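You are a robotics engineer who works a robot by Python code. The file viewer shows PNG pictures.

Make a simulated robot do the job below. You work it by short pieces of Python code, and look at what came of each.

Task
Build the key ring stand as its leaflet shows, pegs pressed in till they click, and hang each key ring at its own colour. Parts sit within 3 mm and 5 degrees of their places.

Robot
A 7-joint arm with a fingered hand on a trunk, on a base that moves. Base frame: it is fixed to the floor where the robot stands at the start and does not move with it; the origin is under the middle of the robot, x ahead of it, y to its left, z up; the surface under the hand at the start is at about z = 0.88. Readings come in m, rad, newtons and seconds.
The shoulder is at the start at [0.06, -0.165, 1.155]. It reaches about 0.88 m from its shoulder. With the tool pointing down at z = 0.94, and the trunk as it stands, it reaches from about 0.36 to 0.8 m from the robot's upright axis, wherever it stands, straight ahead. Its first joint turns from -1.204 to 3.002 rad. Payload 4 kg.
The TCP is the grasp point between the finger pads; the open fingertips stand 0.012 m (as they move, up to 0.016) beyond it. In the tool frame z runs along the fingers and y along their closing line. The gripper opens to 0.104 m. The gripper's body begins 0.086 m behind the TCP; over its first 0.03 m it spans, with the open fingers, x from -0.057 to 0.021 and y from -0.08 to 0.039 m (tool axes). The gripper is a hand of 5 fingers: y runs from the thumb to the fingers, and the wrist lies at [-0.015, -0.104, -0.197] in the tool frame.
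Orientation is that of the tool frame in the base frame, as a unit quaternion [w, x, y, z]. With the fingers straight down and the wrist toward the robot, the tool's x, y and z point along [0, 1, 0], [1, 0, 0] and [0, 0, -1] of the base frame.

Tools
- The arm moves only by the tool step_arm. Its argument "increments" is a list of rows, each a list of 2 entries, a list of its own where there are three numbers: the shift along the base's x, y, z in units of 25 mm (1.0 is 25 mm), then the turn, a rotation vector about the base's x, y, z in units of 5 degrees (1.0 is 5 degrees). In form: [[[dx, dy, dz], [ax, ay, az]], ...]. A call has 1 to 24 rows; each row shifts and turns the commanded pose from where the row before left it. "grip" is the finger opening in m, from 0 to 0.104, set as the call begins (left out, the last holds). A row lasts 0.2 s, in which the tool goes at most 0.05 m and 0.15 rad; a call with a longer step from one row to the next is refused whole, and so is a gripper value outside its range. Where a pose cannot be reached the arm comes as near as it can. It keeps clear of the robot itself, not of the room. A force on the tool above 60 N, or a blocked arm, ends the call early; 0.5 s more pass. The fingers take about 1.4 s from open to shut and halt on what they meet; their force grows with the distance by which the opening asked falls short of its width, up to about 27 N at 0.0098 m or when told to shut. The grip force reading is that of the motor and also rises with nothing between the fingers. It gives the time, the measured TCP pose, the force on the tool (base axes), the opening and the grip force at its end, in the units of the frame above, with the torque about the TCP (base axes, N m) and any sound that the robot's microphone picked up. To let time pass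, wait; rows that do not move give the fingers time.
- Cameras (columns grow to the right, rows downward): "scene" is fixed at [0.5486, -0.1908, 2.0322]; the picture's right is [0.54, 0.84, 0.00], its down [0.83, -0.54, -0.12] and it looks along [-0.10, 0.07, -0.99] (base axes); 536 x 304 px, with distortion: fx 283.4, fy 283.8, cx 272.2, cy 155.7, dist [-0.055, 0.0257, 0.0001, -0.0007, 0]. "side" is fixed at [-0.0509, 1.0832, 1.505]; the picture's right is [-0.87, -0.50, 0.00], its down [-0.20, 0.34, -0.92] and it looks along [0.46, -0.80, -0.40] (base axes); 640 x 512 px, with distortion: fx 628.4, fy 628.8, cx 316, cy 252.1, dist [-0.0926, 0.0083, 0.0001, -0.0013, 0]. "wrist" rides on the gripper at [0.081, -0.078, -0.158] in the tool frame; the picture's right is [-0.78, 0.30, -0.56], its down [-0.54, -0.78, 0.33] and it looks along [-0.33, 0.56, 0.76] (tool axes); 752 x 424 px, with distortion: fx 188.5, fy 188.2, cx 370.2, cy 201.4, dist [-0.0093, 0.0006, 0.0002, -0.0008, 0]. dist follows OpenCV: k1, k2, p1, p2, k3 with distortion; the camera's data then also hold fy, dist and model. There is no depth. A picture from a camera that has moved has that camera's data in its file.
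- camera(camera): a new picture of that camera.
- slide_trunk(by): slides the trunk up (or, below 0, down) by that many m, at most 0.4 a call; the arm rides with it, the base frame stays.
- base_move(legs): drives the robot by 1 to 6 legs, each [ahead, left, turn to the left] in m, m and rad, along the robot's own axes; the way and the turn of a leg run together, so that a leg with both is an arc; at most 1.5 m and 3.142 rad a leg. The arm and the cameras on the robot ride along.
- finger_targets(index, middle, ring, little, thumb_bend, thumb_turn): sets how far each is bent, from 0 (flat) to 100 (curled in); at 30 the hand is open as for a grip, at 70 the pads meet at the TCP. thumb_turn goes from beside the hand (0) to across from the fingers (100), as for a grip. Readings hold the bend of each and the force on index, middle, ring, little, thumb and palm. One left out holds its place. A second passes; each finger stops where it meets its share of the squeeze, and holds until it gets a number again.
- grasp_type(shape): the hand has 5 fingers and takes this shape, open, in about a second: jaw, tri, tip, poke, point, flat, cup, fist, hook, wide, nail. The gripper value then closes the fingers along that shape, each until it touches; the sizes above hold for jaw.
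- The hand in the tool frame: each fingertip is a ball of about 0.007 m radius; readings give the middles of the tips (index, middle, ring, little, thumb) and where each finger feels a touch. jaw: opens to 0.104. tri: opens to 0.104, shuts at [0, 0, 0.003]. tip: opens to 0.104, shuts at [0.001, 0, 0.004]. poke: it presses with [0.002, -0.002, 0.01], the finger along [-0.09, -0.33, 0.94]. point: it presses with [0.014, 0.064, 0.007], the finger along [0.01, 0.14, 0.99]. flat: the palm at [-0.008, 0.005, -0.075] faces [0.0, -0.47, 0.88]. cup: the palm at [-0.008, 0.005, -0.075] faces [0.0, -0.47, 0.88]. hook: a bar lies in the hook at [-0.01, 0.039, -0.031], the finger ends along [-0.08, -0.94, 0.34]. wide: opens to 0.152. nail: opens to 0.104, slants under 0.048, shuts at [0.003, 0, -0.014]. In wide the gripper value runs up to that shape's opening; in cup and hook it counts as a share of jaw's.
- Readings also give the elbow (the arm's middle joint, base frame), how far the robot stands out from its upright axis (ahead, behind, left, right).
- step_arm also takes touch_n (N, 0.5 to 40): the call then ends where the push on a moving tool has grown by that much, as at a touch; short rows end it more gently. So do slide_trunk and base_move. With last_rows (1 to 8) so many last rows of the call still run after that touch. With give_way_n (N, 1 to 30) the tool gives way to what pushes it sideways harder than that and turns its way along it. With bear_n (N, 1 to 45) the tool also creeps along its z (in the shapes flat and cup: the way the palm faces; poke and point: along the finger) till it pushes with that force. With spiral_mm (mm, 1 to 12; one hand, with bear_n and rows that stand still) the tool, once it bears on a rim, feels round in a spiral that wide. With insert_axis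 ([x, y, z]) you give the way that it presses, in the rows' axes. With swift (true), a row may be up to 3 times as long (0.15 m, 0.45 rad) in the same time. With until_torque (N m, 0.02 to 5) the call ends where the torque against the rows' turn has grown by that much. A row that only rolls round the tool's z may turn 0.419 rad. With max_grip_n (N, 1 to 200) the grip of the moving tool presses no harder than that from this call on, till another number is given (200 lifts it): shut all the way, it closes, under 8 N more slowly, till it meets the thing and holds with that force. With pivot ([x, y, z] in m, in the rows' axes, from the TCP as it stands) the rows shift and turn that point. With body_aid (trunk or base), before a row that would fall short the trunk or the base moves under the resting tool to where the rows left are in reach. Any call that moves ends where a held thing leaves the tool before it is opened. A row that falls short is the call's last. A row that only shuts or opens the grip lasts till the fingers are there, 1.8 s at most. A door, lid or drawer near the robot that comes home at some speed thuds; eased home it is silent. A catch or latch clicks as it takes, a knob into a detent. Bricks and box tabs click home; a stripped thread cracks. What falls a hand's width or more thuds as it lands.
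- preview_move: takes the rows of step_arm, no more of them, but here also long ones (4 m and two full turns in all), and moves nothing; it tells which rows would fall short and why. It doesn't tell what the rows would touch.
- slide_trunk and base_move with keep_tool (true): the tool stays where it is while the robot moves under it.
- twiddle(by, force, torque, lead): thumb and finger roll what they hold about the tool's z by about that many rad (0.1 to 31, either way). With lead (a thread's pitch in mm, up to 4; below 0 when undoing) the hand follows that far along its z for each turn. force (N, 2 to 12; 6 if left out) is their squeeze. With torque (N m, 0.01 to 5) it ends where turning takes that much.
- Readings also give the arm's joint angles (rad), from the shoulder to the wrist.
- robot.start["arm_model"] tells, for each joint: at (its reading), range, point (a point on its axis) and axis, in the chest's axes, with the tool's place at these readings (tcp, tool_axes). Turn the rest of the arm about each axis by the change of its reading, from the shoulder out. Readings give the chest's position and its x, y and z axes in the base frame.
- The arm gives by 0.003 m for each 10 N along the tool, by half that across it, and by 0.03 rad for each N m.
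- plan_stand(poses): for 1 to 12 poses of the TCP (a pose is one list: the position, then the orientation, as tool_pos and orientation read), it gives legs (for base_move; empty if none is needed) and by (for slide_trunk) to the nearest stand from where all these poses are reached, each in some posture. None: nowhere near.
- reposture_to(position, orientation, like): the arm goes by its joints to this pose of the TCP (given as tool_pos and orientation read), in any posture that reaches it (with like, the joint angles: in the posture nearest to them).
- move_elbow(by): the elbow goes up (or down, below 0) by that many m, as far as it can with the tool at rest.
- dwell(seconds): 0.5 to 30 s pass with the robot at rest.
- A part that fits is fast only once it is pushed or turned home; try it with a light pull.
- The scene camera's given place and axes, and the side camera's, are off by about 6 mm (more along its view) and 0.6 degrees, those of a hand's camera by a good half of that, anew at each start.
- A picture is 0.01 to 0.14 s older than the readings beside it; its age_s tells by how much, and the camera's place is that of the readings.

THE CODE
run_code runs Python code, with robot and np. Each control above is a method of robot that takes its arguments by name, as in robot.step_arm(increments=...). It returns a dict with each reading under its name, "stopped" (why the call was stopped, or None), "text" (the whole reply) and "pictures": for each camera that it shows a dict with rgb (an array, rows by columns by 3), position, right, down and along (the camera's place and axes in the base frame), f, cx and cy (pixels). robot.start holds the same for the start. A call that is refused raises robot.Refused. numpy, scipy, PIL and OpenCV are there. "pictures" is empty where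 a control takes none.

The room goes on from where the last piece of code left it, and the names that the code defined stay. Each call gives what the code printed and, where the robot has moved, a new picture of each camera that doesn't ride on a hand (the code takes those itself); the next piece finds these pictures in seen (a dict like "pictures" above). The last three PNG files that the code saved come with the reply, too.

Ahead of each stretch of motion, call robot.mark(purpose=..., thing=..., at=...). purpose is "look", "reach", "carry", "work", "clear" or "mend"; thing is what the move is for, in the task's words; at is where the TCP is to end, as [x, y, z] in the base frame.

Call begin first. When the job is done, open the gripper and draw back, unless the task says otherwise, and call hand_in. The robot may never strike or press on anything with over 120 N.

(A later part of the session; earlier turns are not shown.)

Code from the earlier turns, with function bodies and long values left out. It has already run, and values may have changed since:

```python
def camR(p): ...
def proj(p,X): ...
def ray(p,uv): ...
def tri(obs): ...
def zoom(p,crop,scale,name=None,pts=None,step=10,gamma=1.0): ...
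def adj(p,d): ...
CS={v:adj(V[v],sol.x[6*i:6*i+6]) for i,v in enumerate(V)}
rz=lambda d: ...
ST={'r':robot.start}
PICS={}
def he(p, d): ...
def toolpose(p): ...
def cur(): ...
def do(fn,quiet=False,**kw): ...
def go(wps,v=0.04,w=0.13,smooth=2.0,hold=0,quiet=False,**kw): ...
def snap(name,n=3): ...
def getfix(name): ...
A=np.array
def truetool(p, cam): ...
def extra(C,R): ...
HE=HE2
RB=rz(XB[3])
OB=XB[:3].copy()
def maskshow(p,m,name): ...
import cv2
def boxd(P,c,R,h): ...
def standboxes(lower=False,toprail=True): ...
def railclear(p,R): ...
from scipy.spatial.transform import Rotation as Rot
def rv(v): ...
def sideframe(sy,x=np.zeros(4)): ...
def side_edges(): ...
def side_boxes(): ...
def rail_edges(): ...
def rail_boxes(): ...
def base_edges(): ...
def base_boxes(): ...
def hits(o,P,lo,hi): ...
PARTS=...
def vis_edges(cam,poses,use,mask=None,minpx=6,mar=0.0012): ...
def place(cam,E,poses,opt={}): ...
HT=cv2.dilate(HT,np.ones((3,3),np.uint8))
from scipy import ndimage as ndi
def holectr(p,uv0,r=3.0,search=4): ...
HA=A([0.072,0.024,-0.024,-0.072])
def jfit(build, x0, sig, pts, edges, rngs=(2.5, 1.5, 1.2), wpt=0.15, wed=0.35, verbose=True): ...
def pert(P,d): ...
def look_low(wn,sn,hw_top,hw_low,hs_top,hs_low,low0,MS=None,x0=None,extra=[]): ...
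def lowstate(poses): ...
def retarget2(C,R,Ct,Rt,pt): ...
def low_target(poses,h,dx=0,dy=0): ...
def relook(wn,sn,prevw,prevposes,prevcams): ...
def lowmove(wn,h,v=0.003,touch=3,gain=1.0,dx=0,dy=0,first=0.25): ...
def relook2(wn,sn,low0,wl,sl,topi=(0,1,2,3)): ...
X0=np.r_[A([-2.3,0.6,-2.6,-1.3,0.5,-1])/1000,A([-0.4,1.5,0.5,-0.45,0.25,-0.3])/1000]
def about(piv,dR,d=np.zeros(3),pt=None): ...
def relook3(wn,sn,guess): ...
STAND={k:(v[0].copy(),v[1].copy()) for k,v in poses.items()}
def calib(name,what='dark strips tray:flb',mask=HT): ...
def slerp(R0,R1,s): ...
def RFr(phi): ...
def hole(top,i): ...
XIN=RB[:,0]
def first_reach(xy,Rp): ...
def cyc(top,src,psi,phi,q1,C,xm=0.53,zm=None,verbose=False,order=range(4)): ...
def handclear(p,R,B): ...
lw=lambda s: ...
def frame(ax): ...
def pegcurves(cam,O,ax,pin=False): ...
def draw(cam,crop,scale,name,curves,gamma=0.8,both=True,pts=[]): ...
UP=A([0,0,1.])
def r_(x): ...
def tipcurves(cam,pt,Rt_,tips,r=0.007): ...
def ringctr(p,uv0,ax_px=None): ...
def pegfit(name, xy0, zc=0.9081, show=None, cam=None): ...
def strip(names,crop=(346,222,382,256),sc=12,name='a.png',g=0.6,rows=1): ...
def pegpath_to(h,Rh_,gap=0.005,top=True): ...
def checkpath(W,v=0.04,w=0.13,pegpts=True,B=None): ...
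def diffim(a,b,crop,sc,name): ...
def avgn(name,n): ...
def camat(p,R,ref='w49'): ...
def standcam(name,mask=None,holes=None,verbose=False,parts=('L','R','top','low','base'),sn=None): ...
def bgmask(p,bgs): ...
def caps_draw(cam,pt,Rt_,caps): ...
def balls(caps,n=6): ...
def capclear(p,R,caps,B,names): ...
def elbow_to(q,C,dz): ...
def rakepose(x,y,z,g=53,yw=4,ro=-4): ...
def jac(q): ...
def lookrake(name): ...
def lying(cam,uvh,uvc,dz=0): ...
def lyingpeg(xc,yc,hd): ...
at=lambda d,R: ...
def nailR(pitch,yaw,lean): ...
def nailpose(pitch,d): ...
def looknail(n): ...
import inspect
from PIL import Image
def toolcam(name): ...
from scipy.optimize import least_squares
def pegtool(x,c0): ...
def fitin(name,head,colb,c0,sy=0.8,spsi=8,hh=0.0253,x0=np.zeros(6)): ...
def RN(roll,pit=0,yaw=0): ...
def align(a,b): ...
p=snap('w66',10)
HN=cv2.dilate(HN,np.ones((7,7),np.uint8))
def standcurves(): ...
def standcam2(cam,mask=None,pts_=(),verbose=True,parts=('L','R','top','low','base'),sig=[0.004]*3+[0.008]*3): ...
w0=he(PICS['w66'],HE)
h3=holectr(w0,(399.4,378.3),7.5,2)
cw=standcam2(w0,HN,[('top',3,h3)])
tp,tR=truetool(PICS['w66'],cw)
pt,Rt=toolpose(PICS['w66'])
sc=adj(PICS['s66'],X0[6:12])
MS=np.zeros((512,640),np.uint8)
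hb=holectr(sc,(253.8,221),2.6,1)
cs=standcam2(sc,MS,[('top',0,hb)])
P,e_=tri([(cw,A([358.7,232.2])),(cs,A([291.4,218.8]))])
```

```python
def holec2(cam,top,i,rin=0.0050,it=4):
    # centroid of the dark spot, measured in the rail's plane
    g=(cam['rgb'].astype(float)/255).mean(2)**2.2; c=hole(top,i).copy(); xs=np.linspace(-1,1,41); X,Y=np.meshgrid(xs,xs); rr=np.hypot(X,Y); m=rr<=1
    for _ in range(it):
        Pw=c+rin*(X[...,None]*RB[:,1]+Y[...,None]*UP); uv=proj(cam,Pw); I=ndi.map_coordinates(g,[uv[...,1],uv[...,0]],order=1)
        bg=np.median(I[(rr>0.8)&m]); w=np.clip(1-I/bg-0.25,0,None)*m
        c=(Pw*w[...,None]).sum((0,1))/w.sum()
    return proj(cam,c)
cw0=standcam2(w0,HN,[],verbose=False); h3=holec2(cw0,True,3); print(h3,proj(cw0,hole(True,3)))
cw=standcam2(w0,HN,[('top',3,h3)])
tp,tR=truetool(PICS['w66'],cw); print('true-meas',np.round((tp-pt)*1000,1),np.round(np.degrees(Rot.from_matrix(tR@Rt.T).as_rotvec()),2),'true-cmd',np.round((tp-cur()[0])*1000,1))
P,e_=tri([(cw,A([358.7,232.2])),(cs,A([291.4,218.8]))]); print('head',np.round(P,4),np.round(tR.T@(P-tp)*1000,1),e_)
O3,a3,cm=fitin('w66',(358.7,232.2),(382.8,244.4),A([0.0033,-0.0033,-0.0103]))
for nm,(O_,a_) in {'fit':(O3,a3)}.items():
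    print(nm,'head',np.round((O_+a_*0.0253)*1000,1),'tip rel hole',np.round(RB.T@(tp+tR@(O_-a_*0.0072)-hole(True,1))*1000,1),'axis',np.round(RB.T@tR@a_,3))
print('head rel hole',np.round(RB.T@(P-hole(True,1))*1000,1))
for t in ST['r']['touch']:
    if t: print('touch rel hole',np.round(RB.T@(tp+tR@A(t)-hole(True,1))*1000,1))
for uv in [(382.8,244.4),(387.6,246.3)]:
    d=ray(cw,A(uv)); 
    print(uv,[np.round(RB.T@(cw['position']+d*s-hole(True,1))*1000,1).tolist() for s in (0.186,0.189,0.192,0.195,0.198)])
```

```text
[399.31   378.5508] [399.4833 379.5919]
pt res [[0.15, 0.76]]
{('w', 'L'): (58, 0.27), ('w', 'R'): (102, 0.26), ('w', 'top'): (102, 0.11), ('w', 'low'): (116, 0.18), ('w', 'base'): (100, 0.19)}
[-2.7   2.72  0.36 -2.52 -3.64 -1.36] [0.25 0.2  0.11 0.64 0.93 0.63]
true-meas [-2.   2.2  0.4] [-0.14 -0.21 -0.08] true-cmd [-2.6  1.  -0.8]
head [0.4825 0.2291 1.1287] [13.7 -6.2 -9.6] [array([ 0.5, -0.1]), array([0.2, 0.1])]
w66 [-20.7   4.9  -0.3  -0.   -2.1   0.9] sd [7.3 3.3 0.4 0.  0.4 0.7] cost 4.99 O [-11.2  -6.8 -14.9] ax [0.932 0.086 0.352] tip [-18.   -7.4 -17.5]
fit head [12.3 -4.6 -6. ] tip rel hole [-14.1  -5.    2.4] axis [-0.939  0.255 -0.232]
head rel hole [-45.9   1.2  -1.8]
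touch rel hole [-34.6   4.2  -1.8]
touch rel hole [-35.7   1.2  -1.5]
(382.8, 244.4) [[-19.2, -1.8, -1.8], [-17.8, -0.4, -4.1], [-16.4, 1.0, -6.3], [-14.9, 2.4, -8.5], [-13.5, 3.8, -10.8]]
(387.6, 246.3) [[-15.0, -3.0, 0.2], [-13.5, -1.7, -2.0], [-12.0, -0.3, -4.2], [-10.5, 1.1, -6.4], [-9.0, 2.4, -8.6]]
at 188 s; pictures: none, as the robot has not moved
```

```python
TIPw=hole(True,1)+RB@A([-0.0133,-0.0015,-0.0023]); TT=tR.T@(TIPw-tp); print('tip in tool',np.round(TT*1000,1))
def moveTip(d,rot=np.eye(3),tipl=None):
    p0,R0=cur(); tipl=TT if tipl is None else tipl; R_=rot@R0
    return p0+R0@tipl+RB@A(d)-R_@tipl,R_
w_=moveTip([0.0098,0.0015,0.0023],rz(3))
robot.mark(purpose='carry',thing='silver peg',at=[float(x) for x in np.round(w_[0],4)])
r=go([w_],v=0.005,w=0.05,smooth=0.6)
p=snap('w67',6); PICS['s67']=getfix('s')
def measure(name,mask,hs,tipl,tgt):
    w0=he(PICS[name],HE); c0=standcam2(w0,mask,[],verbose=False)
    cw=standcam2(w0,mask,[('top' if t else 'low',i,holec2(c0,t,i)) for t,i in hs],verbose=False)
    tp,tR=truetool(PICS[name],cw); rel=RB.T@(tp+tR@tipl-tgt)
    print('true-cmd',np.round((tp-cur()[0])*1000,1),'tip rel hole',np.round(rel*1000,1)); return cw,tp,tR,rel
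cw,tp,tR,rel=measure('w67',HN,[(True,3)],TT,hole(True,1))
draw(cw,(350,220,400,260),16,'/tmp/a.png',standcurves(),gamma=0.7)
sc=adj(PICS['s67'],X0[6:12]); zoom(sc,(245,185,315,235),14,'/tmp/c.png',gamma=0.7);
```

```text
tip in tool [-18.9  -4.6 -12.3]
t 188.7 | stopped None | tool_pos [0.5104, 0.2323, 1.1177] | ft_force [0.0, 0.8, 0.3] | moment [-0.01, -0.02, 0.04] | width 0.0001 | grip_force 4.8 | finger forces [3.8, 0.1, 0.2, 0.0, 3.4, 0.0] | joint angles [1.534, -0.038, -0.92, 0.911, 1.634, -1.403, -0.515] | elbow [0.3192, -0.1061, 1.1547]
    touch : [[0.0028, -0.002, -0.0098], None, None, None, [0.0028, -0.005, -0.0107]]
   err mm [ 0.6 -2.7 -2.3] deg [ 0.21  0.06 -0.03]
true-cmd [ 3.3 -0.7 -3.2] tip rel hole [ 2.7 -1.5 -3. ]
at 189 s; pictures: scene, side, a.png, c.png
```

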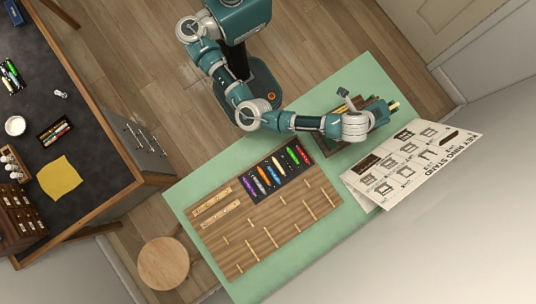

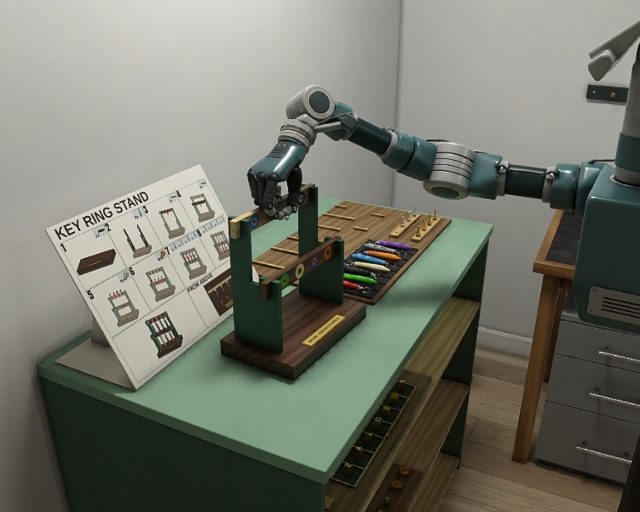

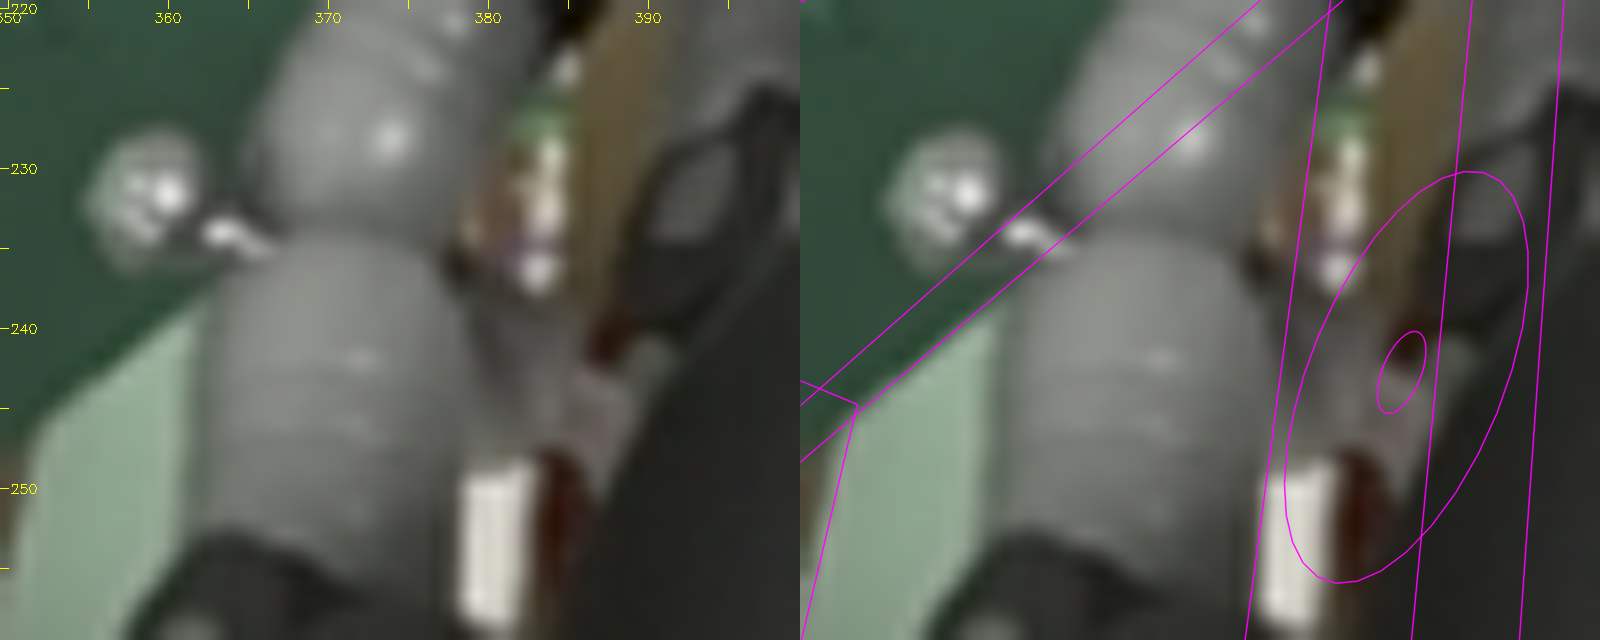

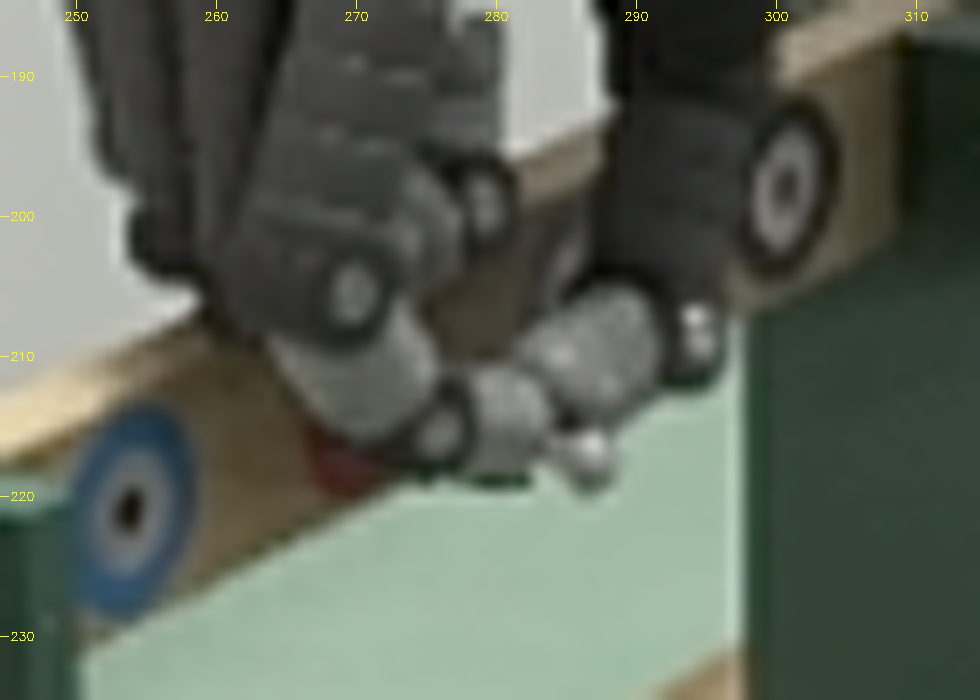

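```python
def standcam3(name,mask,hs,x0,parts=('L','R','top','low','base'),verbose=True):
    w0=he(PICS[name],HE); c1=adj(w0,x0)
    c0=standcam2(c1,mask,[],verbose=False,parts=parts)
    cw=standcam2(c0,mask,[('top' if t else 'low',i,holec2(c0,t,i)) for t,i in hs],verbose=verbose,parts=parts)
    x=least_squares(lambda x:np.r_[(adj(w0,x)['position']-cw['position']),(camR(adj(w0,x))-camR(cw)).ravel()],x0).x
    return cw,x
def measure(name,mask,hs,tipl,tgt,verbose=True):
    global XW
    cw,XW=standcam3(name,mask,hs,XW,verbose=verbose)
    tp,tR=truetool(PICS[name],cw); rel=RB.T@(tp+tR@tipl-tgt)
    print('XW',np.round(XW*1000,1),'true-cmd',np.round((tp-cur()[0])*1000,1),'tip rel hole',np.round(rel*1000,1)); return cw,tp,tR,rel
XW=A([-2.7,2.72,0.36,-2.52,-3.64,-1.36])/1000
cw,tp,tR,rel=measure('w67',HN,[(True,3)],TT,hole(True,1))
draw(cw,(350,220,400,260),16,'/tmp/a.png',standcurves(),gamma=0.7)
cs2=dict(cs); cs2['rgb']=PICS['s67']['rgb']
P,e_=tri([(cw,A([358.7,232.2])),(cs2,A([286.5,217.2]))]); print('head',np.round(tR.T@(P-tp)*1000,1),e_,np.round(RB.T@(P-hole(True,1))*1000,1))
```

```text
pt res [[0.11, 0.38]]
{('w', 'L'): (72, 0.21), ('w', 'R'): (108, 0.34), ('w', 'top'): (100, 0.08), ('w', 'low'): (119, 0.19), ('w', 'base'): (103, 0.16)}
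[ 0.08 -0.16 -0.02  0.6   0.33 -0.15] [0.22 0.17 0.11 0.58 0.85 0.54]
XW [-3.7  3.5  0.  -0.8 -3.4 -5.8] true-cmd [-2.1  0.2 -2.1] tip rel hole [-2.9 -0.8 -1.4]
head [13.4 -5.9 -9.1] [array([ 0.5, -0.1]), array([0.2, 0.2])] [-35.3   0.6  -1.1]
at 189 s; pictures: a.png
```

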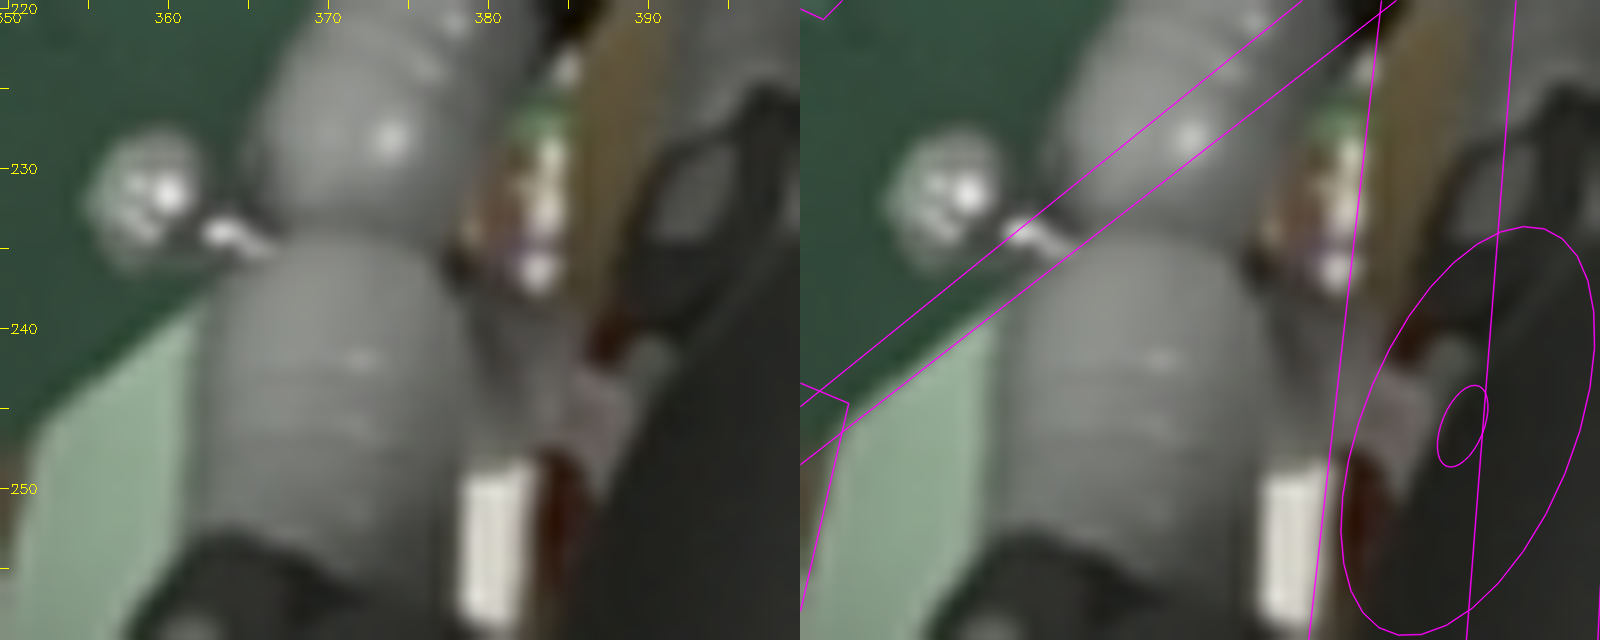

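```python
def rowsd(ds): return [[[float(x) for x in (RB@A(d))/25.],[0,0,0]] for d in ds]
robot.mark(purpose='work',thing='silver peg',at=[float(x) for x in np.round(cur()[0]+XIN*0.010,4)])
r=do('step_arm',increments=rowsd([[0.5,0.8,1.4]]+[[0.8,0,0]]*10),touch_n=2)
print(r['stopped']); 
p=snap('w68',6); PICS['s68']=getfix('s')
cw,tp,tR,rel=measure('w68',HN,[(True,3)],TT,hole(True,1))
draw(cw,(350,220,400,260),16,'/tmp/a.png',standcurves(),gamma=0.7)
zoom(PICS['s68'],(245,185,315,235),14,'/tmp/c.png',gamma=0.7);
```

```text
t 191.5 | stopped None | tool_pos [0.5181, 0.2325, 1.1199] | ft_force [-0.9, -0.2, 0.6] | moment [-0.01, -0.01, -0.02] | width 0.0001 | grip_force 5.0 | finger forces [4.1, 0.0, 0.0, 0.1, 3.5, 0.0] | joint angles [1.623, -0.023, -1.079, 0.84, 1.812, -1.339, -0.56] | elbow [0.3163, -0.1077, 1.1773]
    touch : [[0.0026, -0.0016, -0.0102], None, None, None, [0.0031, -0.0047, -0.0114]]
None
pt res [[0.12, 1.55]]
{('w', 'L'): (86, 0.48), ('w', 'R'): (99, 0.43), ('w', 'top'): (105, 0.14), ('w', 'low'): (121, 0.27), ('w', 'base'): (102, 0.33)}
[ -4.65  -0.7   -1.62   0.94 -16.02   8.2 ] [0.22 0.22 0.12 0.73 0.84 0.56]
XW [ -9.7   4.5  -0.5  -3.8 -20.1   6.1] true-cmd [-7.8  1.6 -2.3] tip rel hole [-0.3  1.3  0.2]
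at 191 s; pictures: scene, side, a.png, c.png
```

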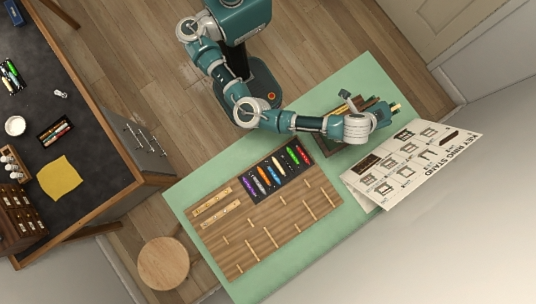

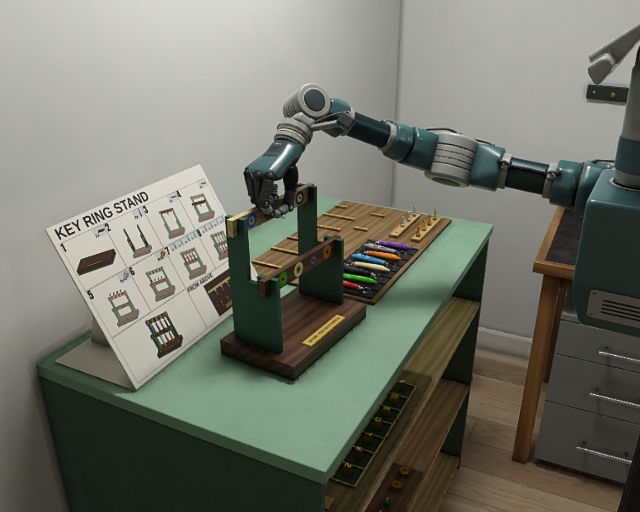

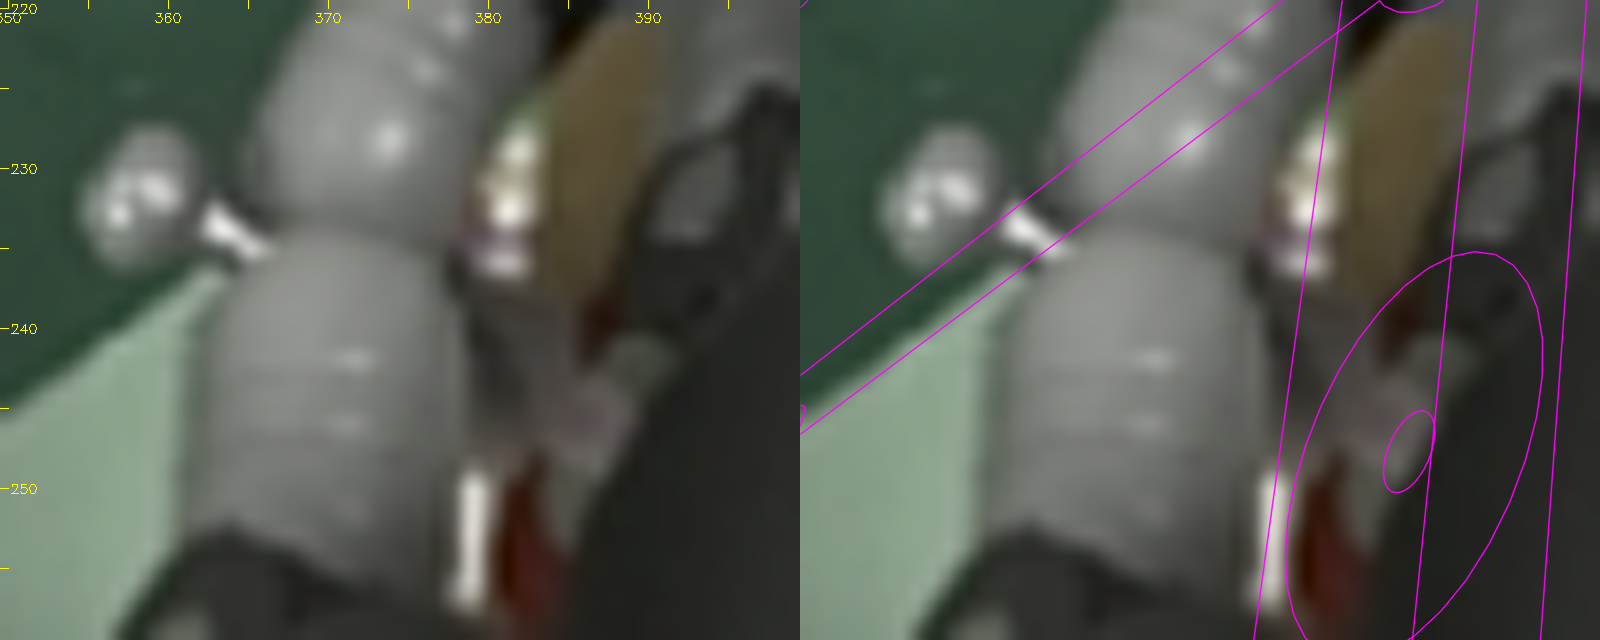

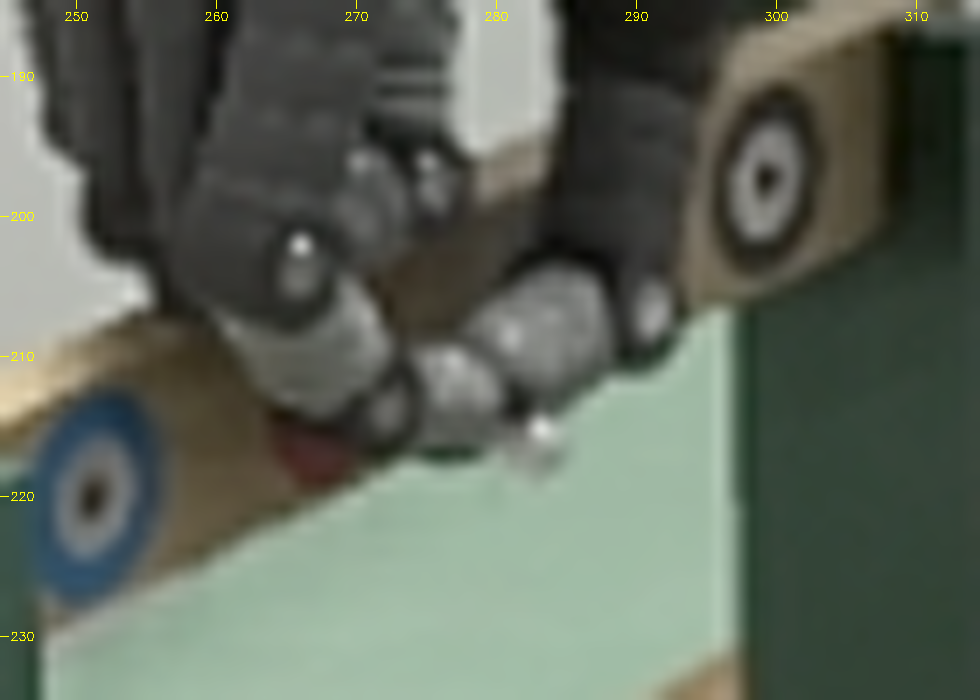

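```python
a=zoom(PICS['s67'],(210,170,380,390),5,gamma=0.7,step=0); b=zoom(PICS['s68'],(210,170,380,390),5,gamma=0.7,step=0)
ga=a.mean(2); gb=b.mean(2); Image.fromarray(np.dstack([ga,gb,gb]).astype(np.uint8)).save('/tmp/a.png')
cs3=dict(cs); cs3['rgb']=PICS['s68']['rgb']
for i,uv in ((0,(251.2,220)),(3,(299.3,197.3))):
    h=holectr(cs3,uv,2.4,1); h0=proj(cs,hole(True,i)); J=np.c_[proj(cs,hole(True,i)+XIN*0.001)-h0,proj(cs,hole(True,i)+RB[:,1]*0.001)-h0,proj(cs,hole(True,i)+UP*0.001)-h0]
    print(i,h,h0,'dx,dy',np.linalg.solve(J[:,:2],h-h0),'dx,dz',np.linalg.solve(J[:,[0,2]],h-h0))
for k in STAND: print(k,np.round(STAND[k][0],4),np.round(np.degrees(Rot.from_matrix(RB.T@STAND[k][1]).as_rotvec()),2))
for k in PARTS: print(k,np.round(A(PARTS[k][1])*1000,1).tolist())
```

```text
0 [251.186  220.0543] [253.6673 221.1349] dx,dy [ 6.7147 -1.8866] dx,dz [5.2313 0.9031]
3 [299.7772 197.3711] [300.4718 198.0599] dx,dy [ 3.3178 -2.6649] dx,dz [1.5465 1.0786]
Traceback (most recent call last):
  File "code156", line 7, in <module>
    for k in STAND: print(k,np.round(STAND[k][0],4),np.round(np.degrees(Rot.from_matrix(RB.T@STAND[k][1]).as_rotvec()),2))
                                                                        ~~~~~~~~~~~~~~~^^^^^^^^^^^^^^^^^^
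ValueError: Non-positive determinant (left-handed or null coordinate frame) in rotation matrix 0: [[ 0.  0. -1.]
 [ 1.  0. -0.]
 [ 0.  1.  0.]].
at 191 s; pictures: a.png
```

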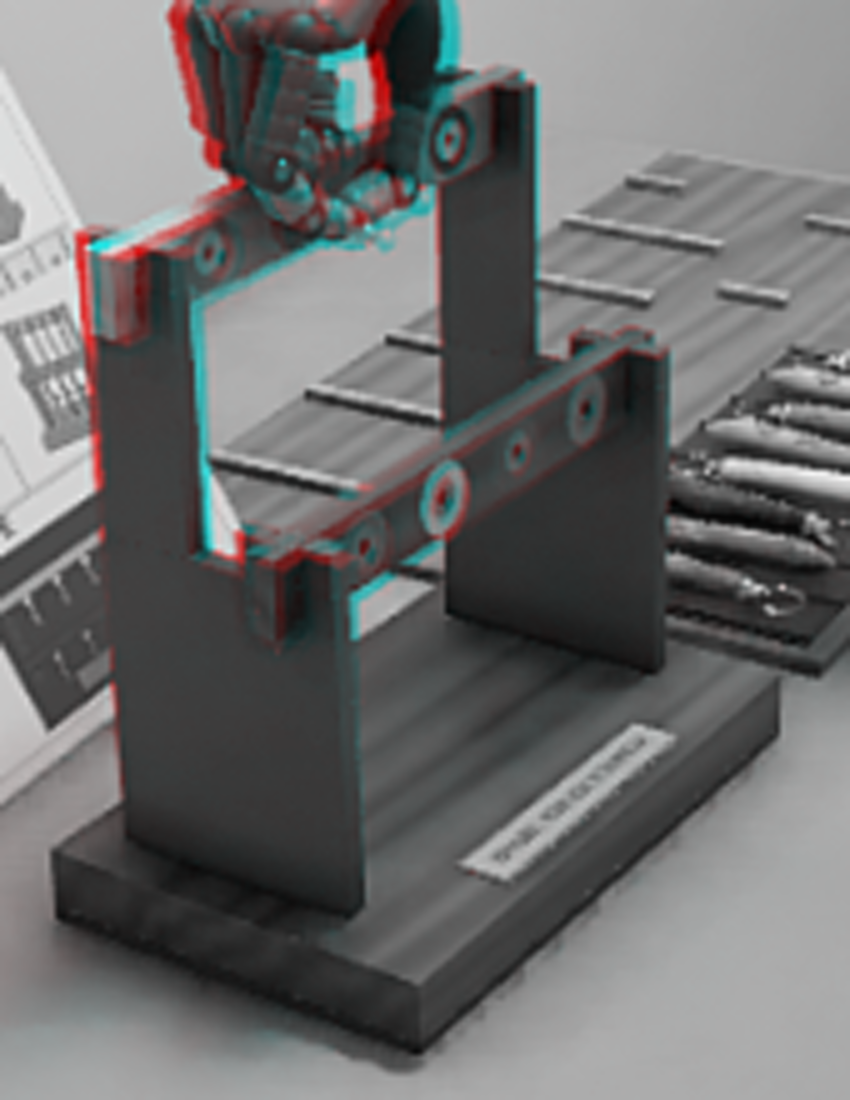

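```python
for k in STAND: print(k,np.round(RB.T@(STAND[k][0]-OB)*1000,1),np.round(RB.T@STAND[k][1],3).tolist())
for k in PARTS: print(k,np.round(A(PARTS[k][1])*1000,1).tolist())
STAND0={k:(v[0].copy(),v[1].copy()) for k,v in STAND.items()}
```

```text
low [-23.8   0.5 120.9] [[0.0, 0.0, -1.0], [1.0, 0.0, -0.0], [0.0, 1.0, 0.0]]
L [-38.  104.4 -24.8] [[1.0, 0.0, -0.001], [0.0, 1.0, 0.003], [0.001, -0.003, 1.0]]
R [ -38.2 -104.8  -24.8] [[1.0, -0.0, 0.0], [-0.0, 1.0, 0.001], [-0.0, -0.001, 1.0]]
top [ 36.1  -0.2 216.8] [[0.0, 0.0, -1.0], [1.0, 0.0, -0.0], [0.0, 1.0, 0.0]]
base [0. 0. 0.] [[1.0, 0.0, 0.0], [0.0, 1.0, 0.0], [0.0, 0.0, 1.0]]
L [[[0.0, -5.0, 0.0], [100.0, 5.0, 145.8]], [[0.0, -5.0, 0.0], [13.6, 5.0, 160.7]], [[26.2, -5.0, 0.0], [39.9, 5.0, 160.7]], [[59.9, -5.0, 0.0], [100.0, 5.0, 226.6]], [[59.9, -5.0, 0.0], [73.5, 5.0, 256.6]], [[86.4, -5.0, 0.0], [100.0, 5.0, 256.6]]]
R [[[0.0, -5.0, 0.0], [100.0, 5.0, 145.8]], [[0.0, -5.0, 0.0], [13.6, 5.0, 160.7]], [[26.2, -5.0, 0.0], [39.9, 5.0, 160.7]], [[59.9, -5.0, 0.0], [100.0, 5.0, 226.6]], [[59.9, -5.0, 0.0], [73.5, 5.0, 256.6]], [[86.4, -5.0, 0.0], [100.0, 5.0, 256.6]]]
top [[[-121.6, 0.1, -11.8], [121.6, 15.0, 0.0]], [[-99.5, -15.0, -11.8], [99.5, 15.0, 0.0]], [[110.4, -15.0, -11.8], [121.6, 15.0, 0.0]], [[-121.6, -15.0, -11.8], [-110.4, 15.0, 0.0]]]
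low [[[-121.6, 0.1, -11.8], [121.6, 15.0, 0.0]], [[-99.5, -15.0, -11.8], [99.5, 15.0, 0.0]], [[110.4, -15.0, -11.8], [121.6, 15.0, 0.0]], [[-121.6, -15.0, -11.8], [-110.4, 15.0, 0.0]]]
base [[[-80.0, -129.6, -30.0], [80.0, 129.6, 0.0]]]
at 191 s; pictures: none, as the robot has not moved
```

```python
def posesx(x,S0=None):
    # x: tiltL,tiltR (about stand y, pivot at back of tenon), rollL,rollR, top(6), low(6)
    S0=S0 or STAND0; P=dict(S0)
    for k,t,rl in (('L',x[0],x[2]),('R',x[1],x[3])):
        O,R=S0[k]; piv=O+R@A([0.1,0,0.012]); D=Rot.from_rotvec(RB[:,1]*t+XIN*rl).as_matrix(); P[k]=(piv+D@(O-piv),D@R)
    for k,d in (('top',x[4:10]),('low',x[10:16])):
        O,R=S0[k]; P[k]=(O+RB@d[:3],Rot.from_rotvec(RB@d[3:]).as_matrix()@R)
    return P
def hole(top,i):
    C,R=STAND['top' if top else 'low']; return C+R@A([HA[i],0,0])
def fullfit(wn,sn,maskw,masks,xw,xs,ptsw=(),ptss=(),verbose=True):
    w0=he(PICS[wn],HE); s_=dict(CS); s_['rgb']=PICS[sn]['rgb']; c1=adj(w0,xw)
    x0=np.r_[xw,xs]; sig=[0.002]*3+[0.004]*3+[0.02,0.02,0.005,0.005]+([0.005,0.001,0.001,0.005,0.02,0.02])*2
    build=lambda x:({'w':adj(w0,x[:6]),'s':s_},posesx(x[6:]))
    pl=[('w',k,A([HA[i],0,0]),A(uv,float)) for k,i,uv in ptsw]+[('s',k,A([HA[i],0,0]),A(uv,float)) for k,i,uv in ptss]
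    x=x0
    for it in range(2):
        cams,P=build(x); parts=('L','R','top','low','base')
        E={'w':vis_edges(cams['w'],P,parts,maskw),'s':vis_edges(s_,P,parts,masks)}
        x=jfit(build,x,sig,pl,E,verbose=verbose and it==1)
    if verbose: print('cam',np.round(x[:6]*1000,1),'tilts',np.round(x[6:10]*1000,1),'top',np.round(x[10:16]*1000,1),'low',np.round(x[16:]*1000,1),'\nsd',np.round(jfit.sd*1000,1))
    cams,P=build(x); STAND.update(P); return cams['w'],s_,x[:6],x[6:]
CS=dict(cs)
XW=A([-3.7,3.5,0,-0.8,-3.4,-5.8])/1000
XS=np.zeros(16); XS[0]=0.022; XS[1]=0.006; XS[4]=0.0035; XS[9]=-0.02; XS[8]=0.015; XS[10]=0.0018; XS[12]=0.001; XS[15]=-0.01
STAND.update(posesx(XS))
c_=adj(he(PICS['w68'],HE),XW); h3=holec2(c_,True,3); print(h3,proj(c_,hole(True,3)))
MS=np.zeros((512,640),np.uint8); cv2.fillPoly(MS,[np.array([(243,90),(243,195),(256,210),(268,219),(287,222),(296,210),(300,180),(345,90)],np.int32)],1)
cw,cs_,XW,XS=fullfit('w68','s68',HN,MS,XW,XS,[('top',3,h3)],[('top',0,(251.19,220.05)),('top',3,(299.4,197.4))])
tp,tR=truetool(PICS['w68'],cw); print('tip rel',np.round(RB.T@(tp+tR@TT-hole(True,1))*1000,1))
def standcurves():
    out=[]
    for k in ('L','R','top','low','base'):
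        O,R=STAND[k]
        for a,b,ins in PARTS[k][0]: out.append(A([O+R@a,O+R@b]))
    t=np.linspace(0,2*np.pi,33)
    for tp in (True,False):
        R=STAND['top' if tp else 'low'][1]
        for i in range(4):
            for rr in (0.0026,0.0075,0.013): out.append(hole(tp,i)+rr*(np.cos(t)[:,None]*R[:,0]+np.sin(t)[:,None]*R[:,1]))
    return out
draw(cw,(370,225,405,265),20,'/tmp/a.png',standcurves(),gamma=0.55)
draw(cw,(370,285,440,415),7,'/tmp/b.png',standcurves(),gamma=0.7)
```

```text
[373.0035 380.5583] [372.274  378.8692]
pt res [[0.07, -0.0], [-0.05, 0.05], [-0.13, -0.06]]
{('w', 'L'): (78, 0.16), ('w', 'R'): (102, 0.29), ('w', 'top'): (106, 0.12), ('w', 'low'): (120, 0.2), ('w', 'base'): (102, 0.15), ('s', 'L'): (141, 0.16), ('s', 'R'): (103, 0.17), ('s', 'top'): (48, 0.15), ('s', 'low'): (86, 0.15), ('s', 'base'): (72, 0.25)}
cam [-3.8  2.6  1.   2.  -4.1  1. ] tilts [26.1 14.6  0.7  5.9] top [  4.5  -0.7   0.6  -1.2   6.1 -19.2] low [ 2.7 -0.2  1.6  5.   2.8 -9.4] 
sd [0.3 0.5 0.2 1.3 1.1 0.7 0.9 0.9 1.1 1.2 0.2 0.3 0.2 1.7 5.3 1.8 0.2 0.3 0.2 2.7 6.1 1.4]
tip rel [-1.1  0.6  0.2]
at 191 s; pictures: a.png, b.png
```

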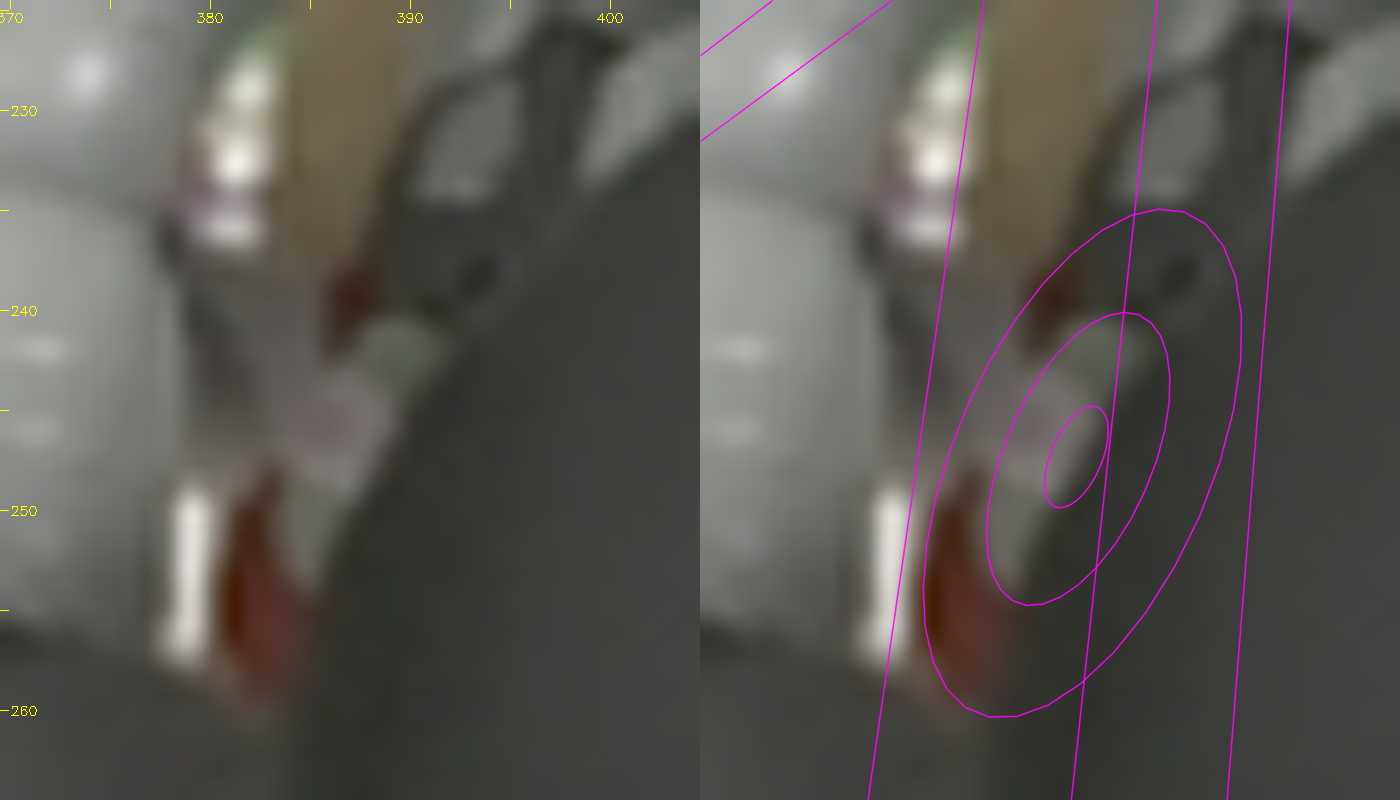

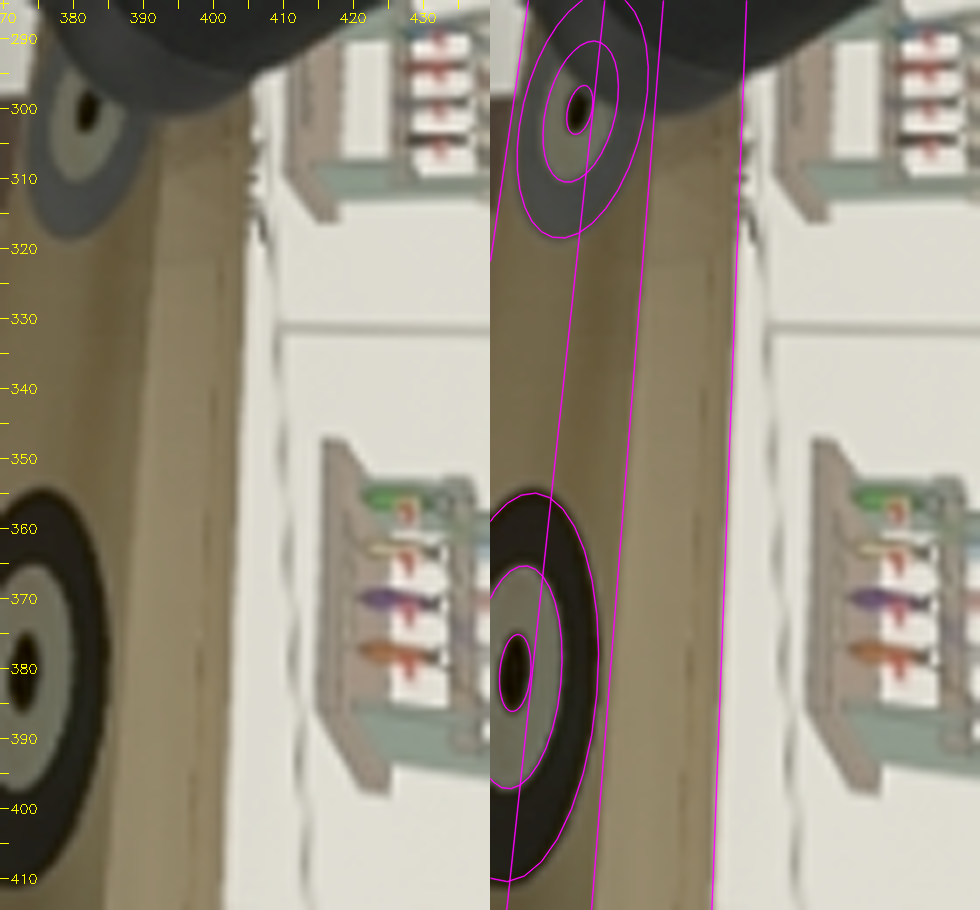

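```python
robot.mark(purpose='work',thing='silver peg',at=[float(x) for x in np.round(cur()[0]+XIN*0.004,4)])
r=do('step_arm',increments=rowsd([[0.8,0,0.1]]*5+[[0,0,0]]*2),touch_n=3)
p=snap('w69',6); PICS['s69']=getfix('s')
def look(n,XSadd=0):
    global cw,XW,XS,tp,tR
    wn,sn='w%d'%n,'s%d'%n
    s_=dict(CS); s_['rgb']=PICS[sn]['rgb']
    hs=[holectr(s_,proj(s_,hole(True,i)),2.4,2) for i in (0,3)]
    # start the rail where the side camera sees it
    for it in range(2):
        d=[]
        for i,h in zip((0,3),hs):
            h0=proj(s_,hole(True,i)); J=proj(s_,hole(True,i)+XIN*0.001+UP*0.0001)-h0; d.append(J@(h-h0)/(J@J)/1000)
        XS[0]+=d[0]/0.23; XS[1]+=d[1]/0.23; XS[4]+=np.mean(d); XS[9]+=-(d[0]-d[1])/0.144; XS[10]+=np.mean(d)*0.58; XS[12]+=np.mean(d)*0.36; XS[15]+=-(d[0]-d[1])/0.144*0.58
        STAND.update(posesx(XS))
    c_=adj(he(PICS[wn],HE),XW); h3=holec2(c_,True,3)
    cw,cs_,XW,XS=fullfit(wn,sn,HN,MS,XW,XS,[('top',3,h3)],[('top',0,hs[0]),('top',3,hs[1])])
    tp,tR=truetool(PICS[wn],cw); print('tip rel',np.round(RB.T@(tp+tR@TT-hole(True,1))*1000,1))
    draw(cw,(350,220,405,265),15,'/tmp/a.png',standcurves(),gamma=0.55)
    zoom(PICS[sn],(240,180,315,235),13,'/tmp/c.png',gamma=0.7)
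look(69)
```

```text
t 193.0 | stopped None | tool_pos [0.5225, 0.233, 1.1189] | ft_force [-3.6, 0.4, 0.7] | moment [0.04, -0.03, -0.03] | width 0.0001 | grip_force 4.8 | finger forces [4.4, 0.0, 0.0, 0.0, 3.8, 0.0] | joint angles [1.649, -0.026, -1.133, 0.803, 1.871, -1.321, -0.59] | elbow [0.316, -0.1073, 1.1894]
    mean force : [-2.39, 0.1, -0.48]
    touch : [[0.0028, -0.0023, -0.0097], None, None, None, [0.0029, -0.005, -0.0111]]
Traceback (most recent call last):
  File "code159", line 3, in <module>
    p=snap('w69',6); PICS['s69']=getfix('s')
                                 ~~~~~~^^^^^
  File "code24", line 3, in getfix
    s=avg({'s':'side','c':'scene'}[name],4);q=dict(CS[name],rgb=s['rgb']);q.pop('_f',None);return q
                                                   ~~^^^^^^
KeyError: 's'
at 193 s; pictures: scene, side
```

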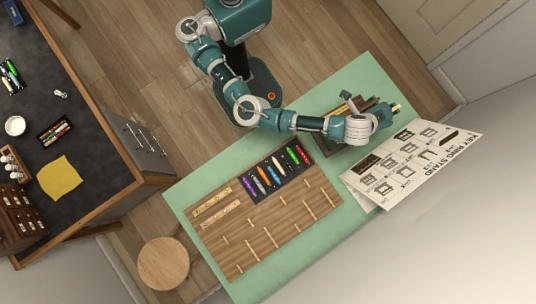

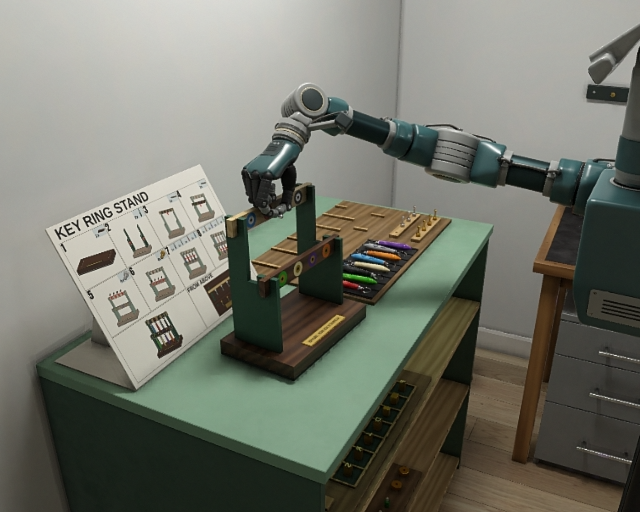

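```python
CSIDE=dict(CS); print([k for k in PICS if k[0]=='c'])
ck=[k for k in PICS if k[0]=='c']
CS={'s':dict(PICS['s68'])}
if ck: CS['c']=dict(PICS[ck[-1]])
def fullfit(wn,sn,maskw,masks,xw,xs,ptsw=(),ptss=(),verbose=True):
    w0=he(PICS[wn],HE); s_=dict(CSIDE); s_['rgb']=PICS[sn]['rgb']
    x0=np.r_[xw,xs]; sig=[0.002]*3+[0.004]*3+[0.02,0.02,0.005,0.005]+([0.005,0.001,0.001,0.005,0.02,0.02])*2
    build=lambda x:({'w':adj(w0,x[:6]),'s':s_},posesx(x[6:]))
    pl=[('w',k,A([HA[i],0,0]),A(uv,float)) for k,i,uv in ptsw]+[('s',k,A([HA[i],0,0]),A(uv,float)) for k,i,uv in ptss]
    x=x0
    for it in range(2):
        cams,P=build(x); parts=('L','R','top','low','base')
        E={'w':vis_edges(cams['w'],P,parts,maskw),'s':vis_edges(s_,P,parts,masks)}
        x=jfit(build,x,sig,pl,E,verbose=verbose and it==1)
    if verbose: print('cam',np.round(x[:6]*1000,1),'tilts',np.round(x[6:10]*1000,1),'top',np.round(x[10:16]*1000,1),'low',np.round(x[16:]*1000,1))
    cams,P=build(x); STAND.update(P); return cams['w'],s_,x[:6],x[6:]
PICS['s69']=getfix('s')
def look(n):
    global cw,XW,XS,tp,tR
    wn,sn='w%d'%n,'s%d'%n
    s_=dict(CSIDE); s_['rgb']=PICS[sn]['rgb']
    hs=[holectr(s_,proj(s_,hole(True,i)),2.4,2) for i in (0,3)]
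    for it in range(2):
        d=[]
        for i,h in zip((0,3),hs):
            h0=proj(s_,hole(True,i)); J=proj(s_,hole(True,i)+XIN*0.001+UP*0.0001)-h0; d.append(J@(h-h0)/(J@J)/1000)
        XS[0]+=d[0]/0.23; XS[1]+=d[1]/0.23; XS[4]+=np.mean(d); XS[9]+=-(d[0]-d[1])/0.144; XS[10]+=np.mean(d)*0.58; XS[12]+=np.mean(d)*0.36; XS[15]+=-(d[0]-d[1])/0.144*0.58
        STAND.update(posesx(XS))
    c_=adj(he(PICS[wn],HE),XW); h3=holec2(c_,True,3)
    cw,cs_,XW,XS=fullfit(wn,sn,HN,MS,XW,XS,[('top',3,h3)],[('top',0,hs[0]),('top',3,hs[1])])
    tp,tR=truetool(PICS[wn],cw); print('tip rel',np.round(RB.T@(tp+tR@TT-hole(True,1))*1000,1))
    draw(cw,(350,220,405,265),15,'/tmp/a.png',standcurves(),gamma=0.55)
    zoom(PICS[sn],(240,180,315,235),13,'/tmp/c.png',gamma=0.7)
look(69)
a=zoom(PICS['s67'],(210,170,380,390),5,gamma=0.7,step=0); b=zoom(PICS['s69'],(210,170,380,390),5,gamma=0.7,step=0)
ga=a.mean(2); gb=b.mean(2); Image.fromarray(np.dstack([ga,gb,gb]).astype(np.uint8)).save('/tmp/b.png')
```

```text
['c30', 'c43', 'c50', 'c51']
pt res [[0.78, 0.05], [-0.06, 0.04], [-0.1, 0.21]]
{('w', 'L'): (86, 0.2), ('w', 'R'): (53, 0.52), ('w', 'top'): (61, 0.48), ('w', 'low'): (108, 0.61), ('w', 'base'): (102, 0.22), ('s', 'L'): (133, 0.21), ('s', 'R'): (93, 0.73), ('s', 'top'): (36, 0.31), ('s', 'low'): (90, 0.32), ('s', 'base'): (72, 0.23)}
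cam [-0.5  1.2  0.2  2.7  2.4  5.1] tilts [33.2 20.3  6.   7.7] top [  4.2  -1.5   3.2 -38.1   7.2 -51.5] low [  3.9  -1.5   2.8  -4.6 -32.8 -10.5]
tip rel [ 4.5  2.9 -2.3]
at 193 s; pictures: a.png, c.png, b.png
```

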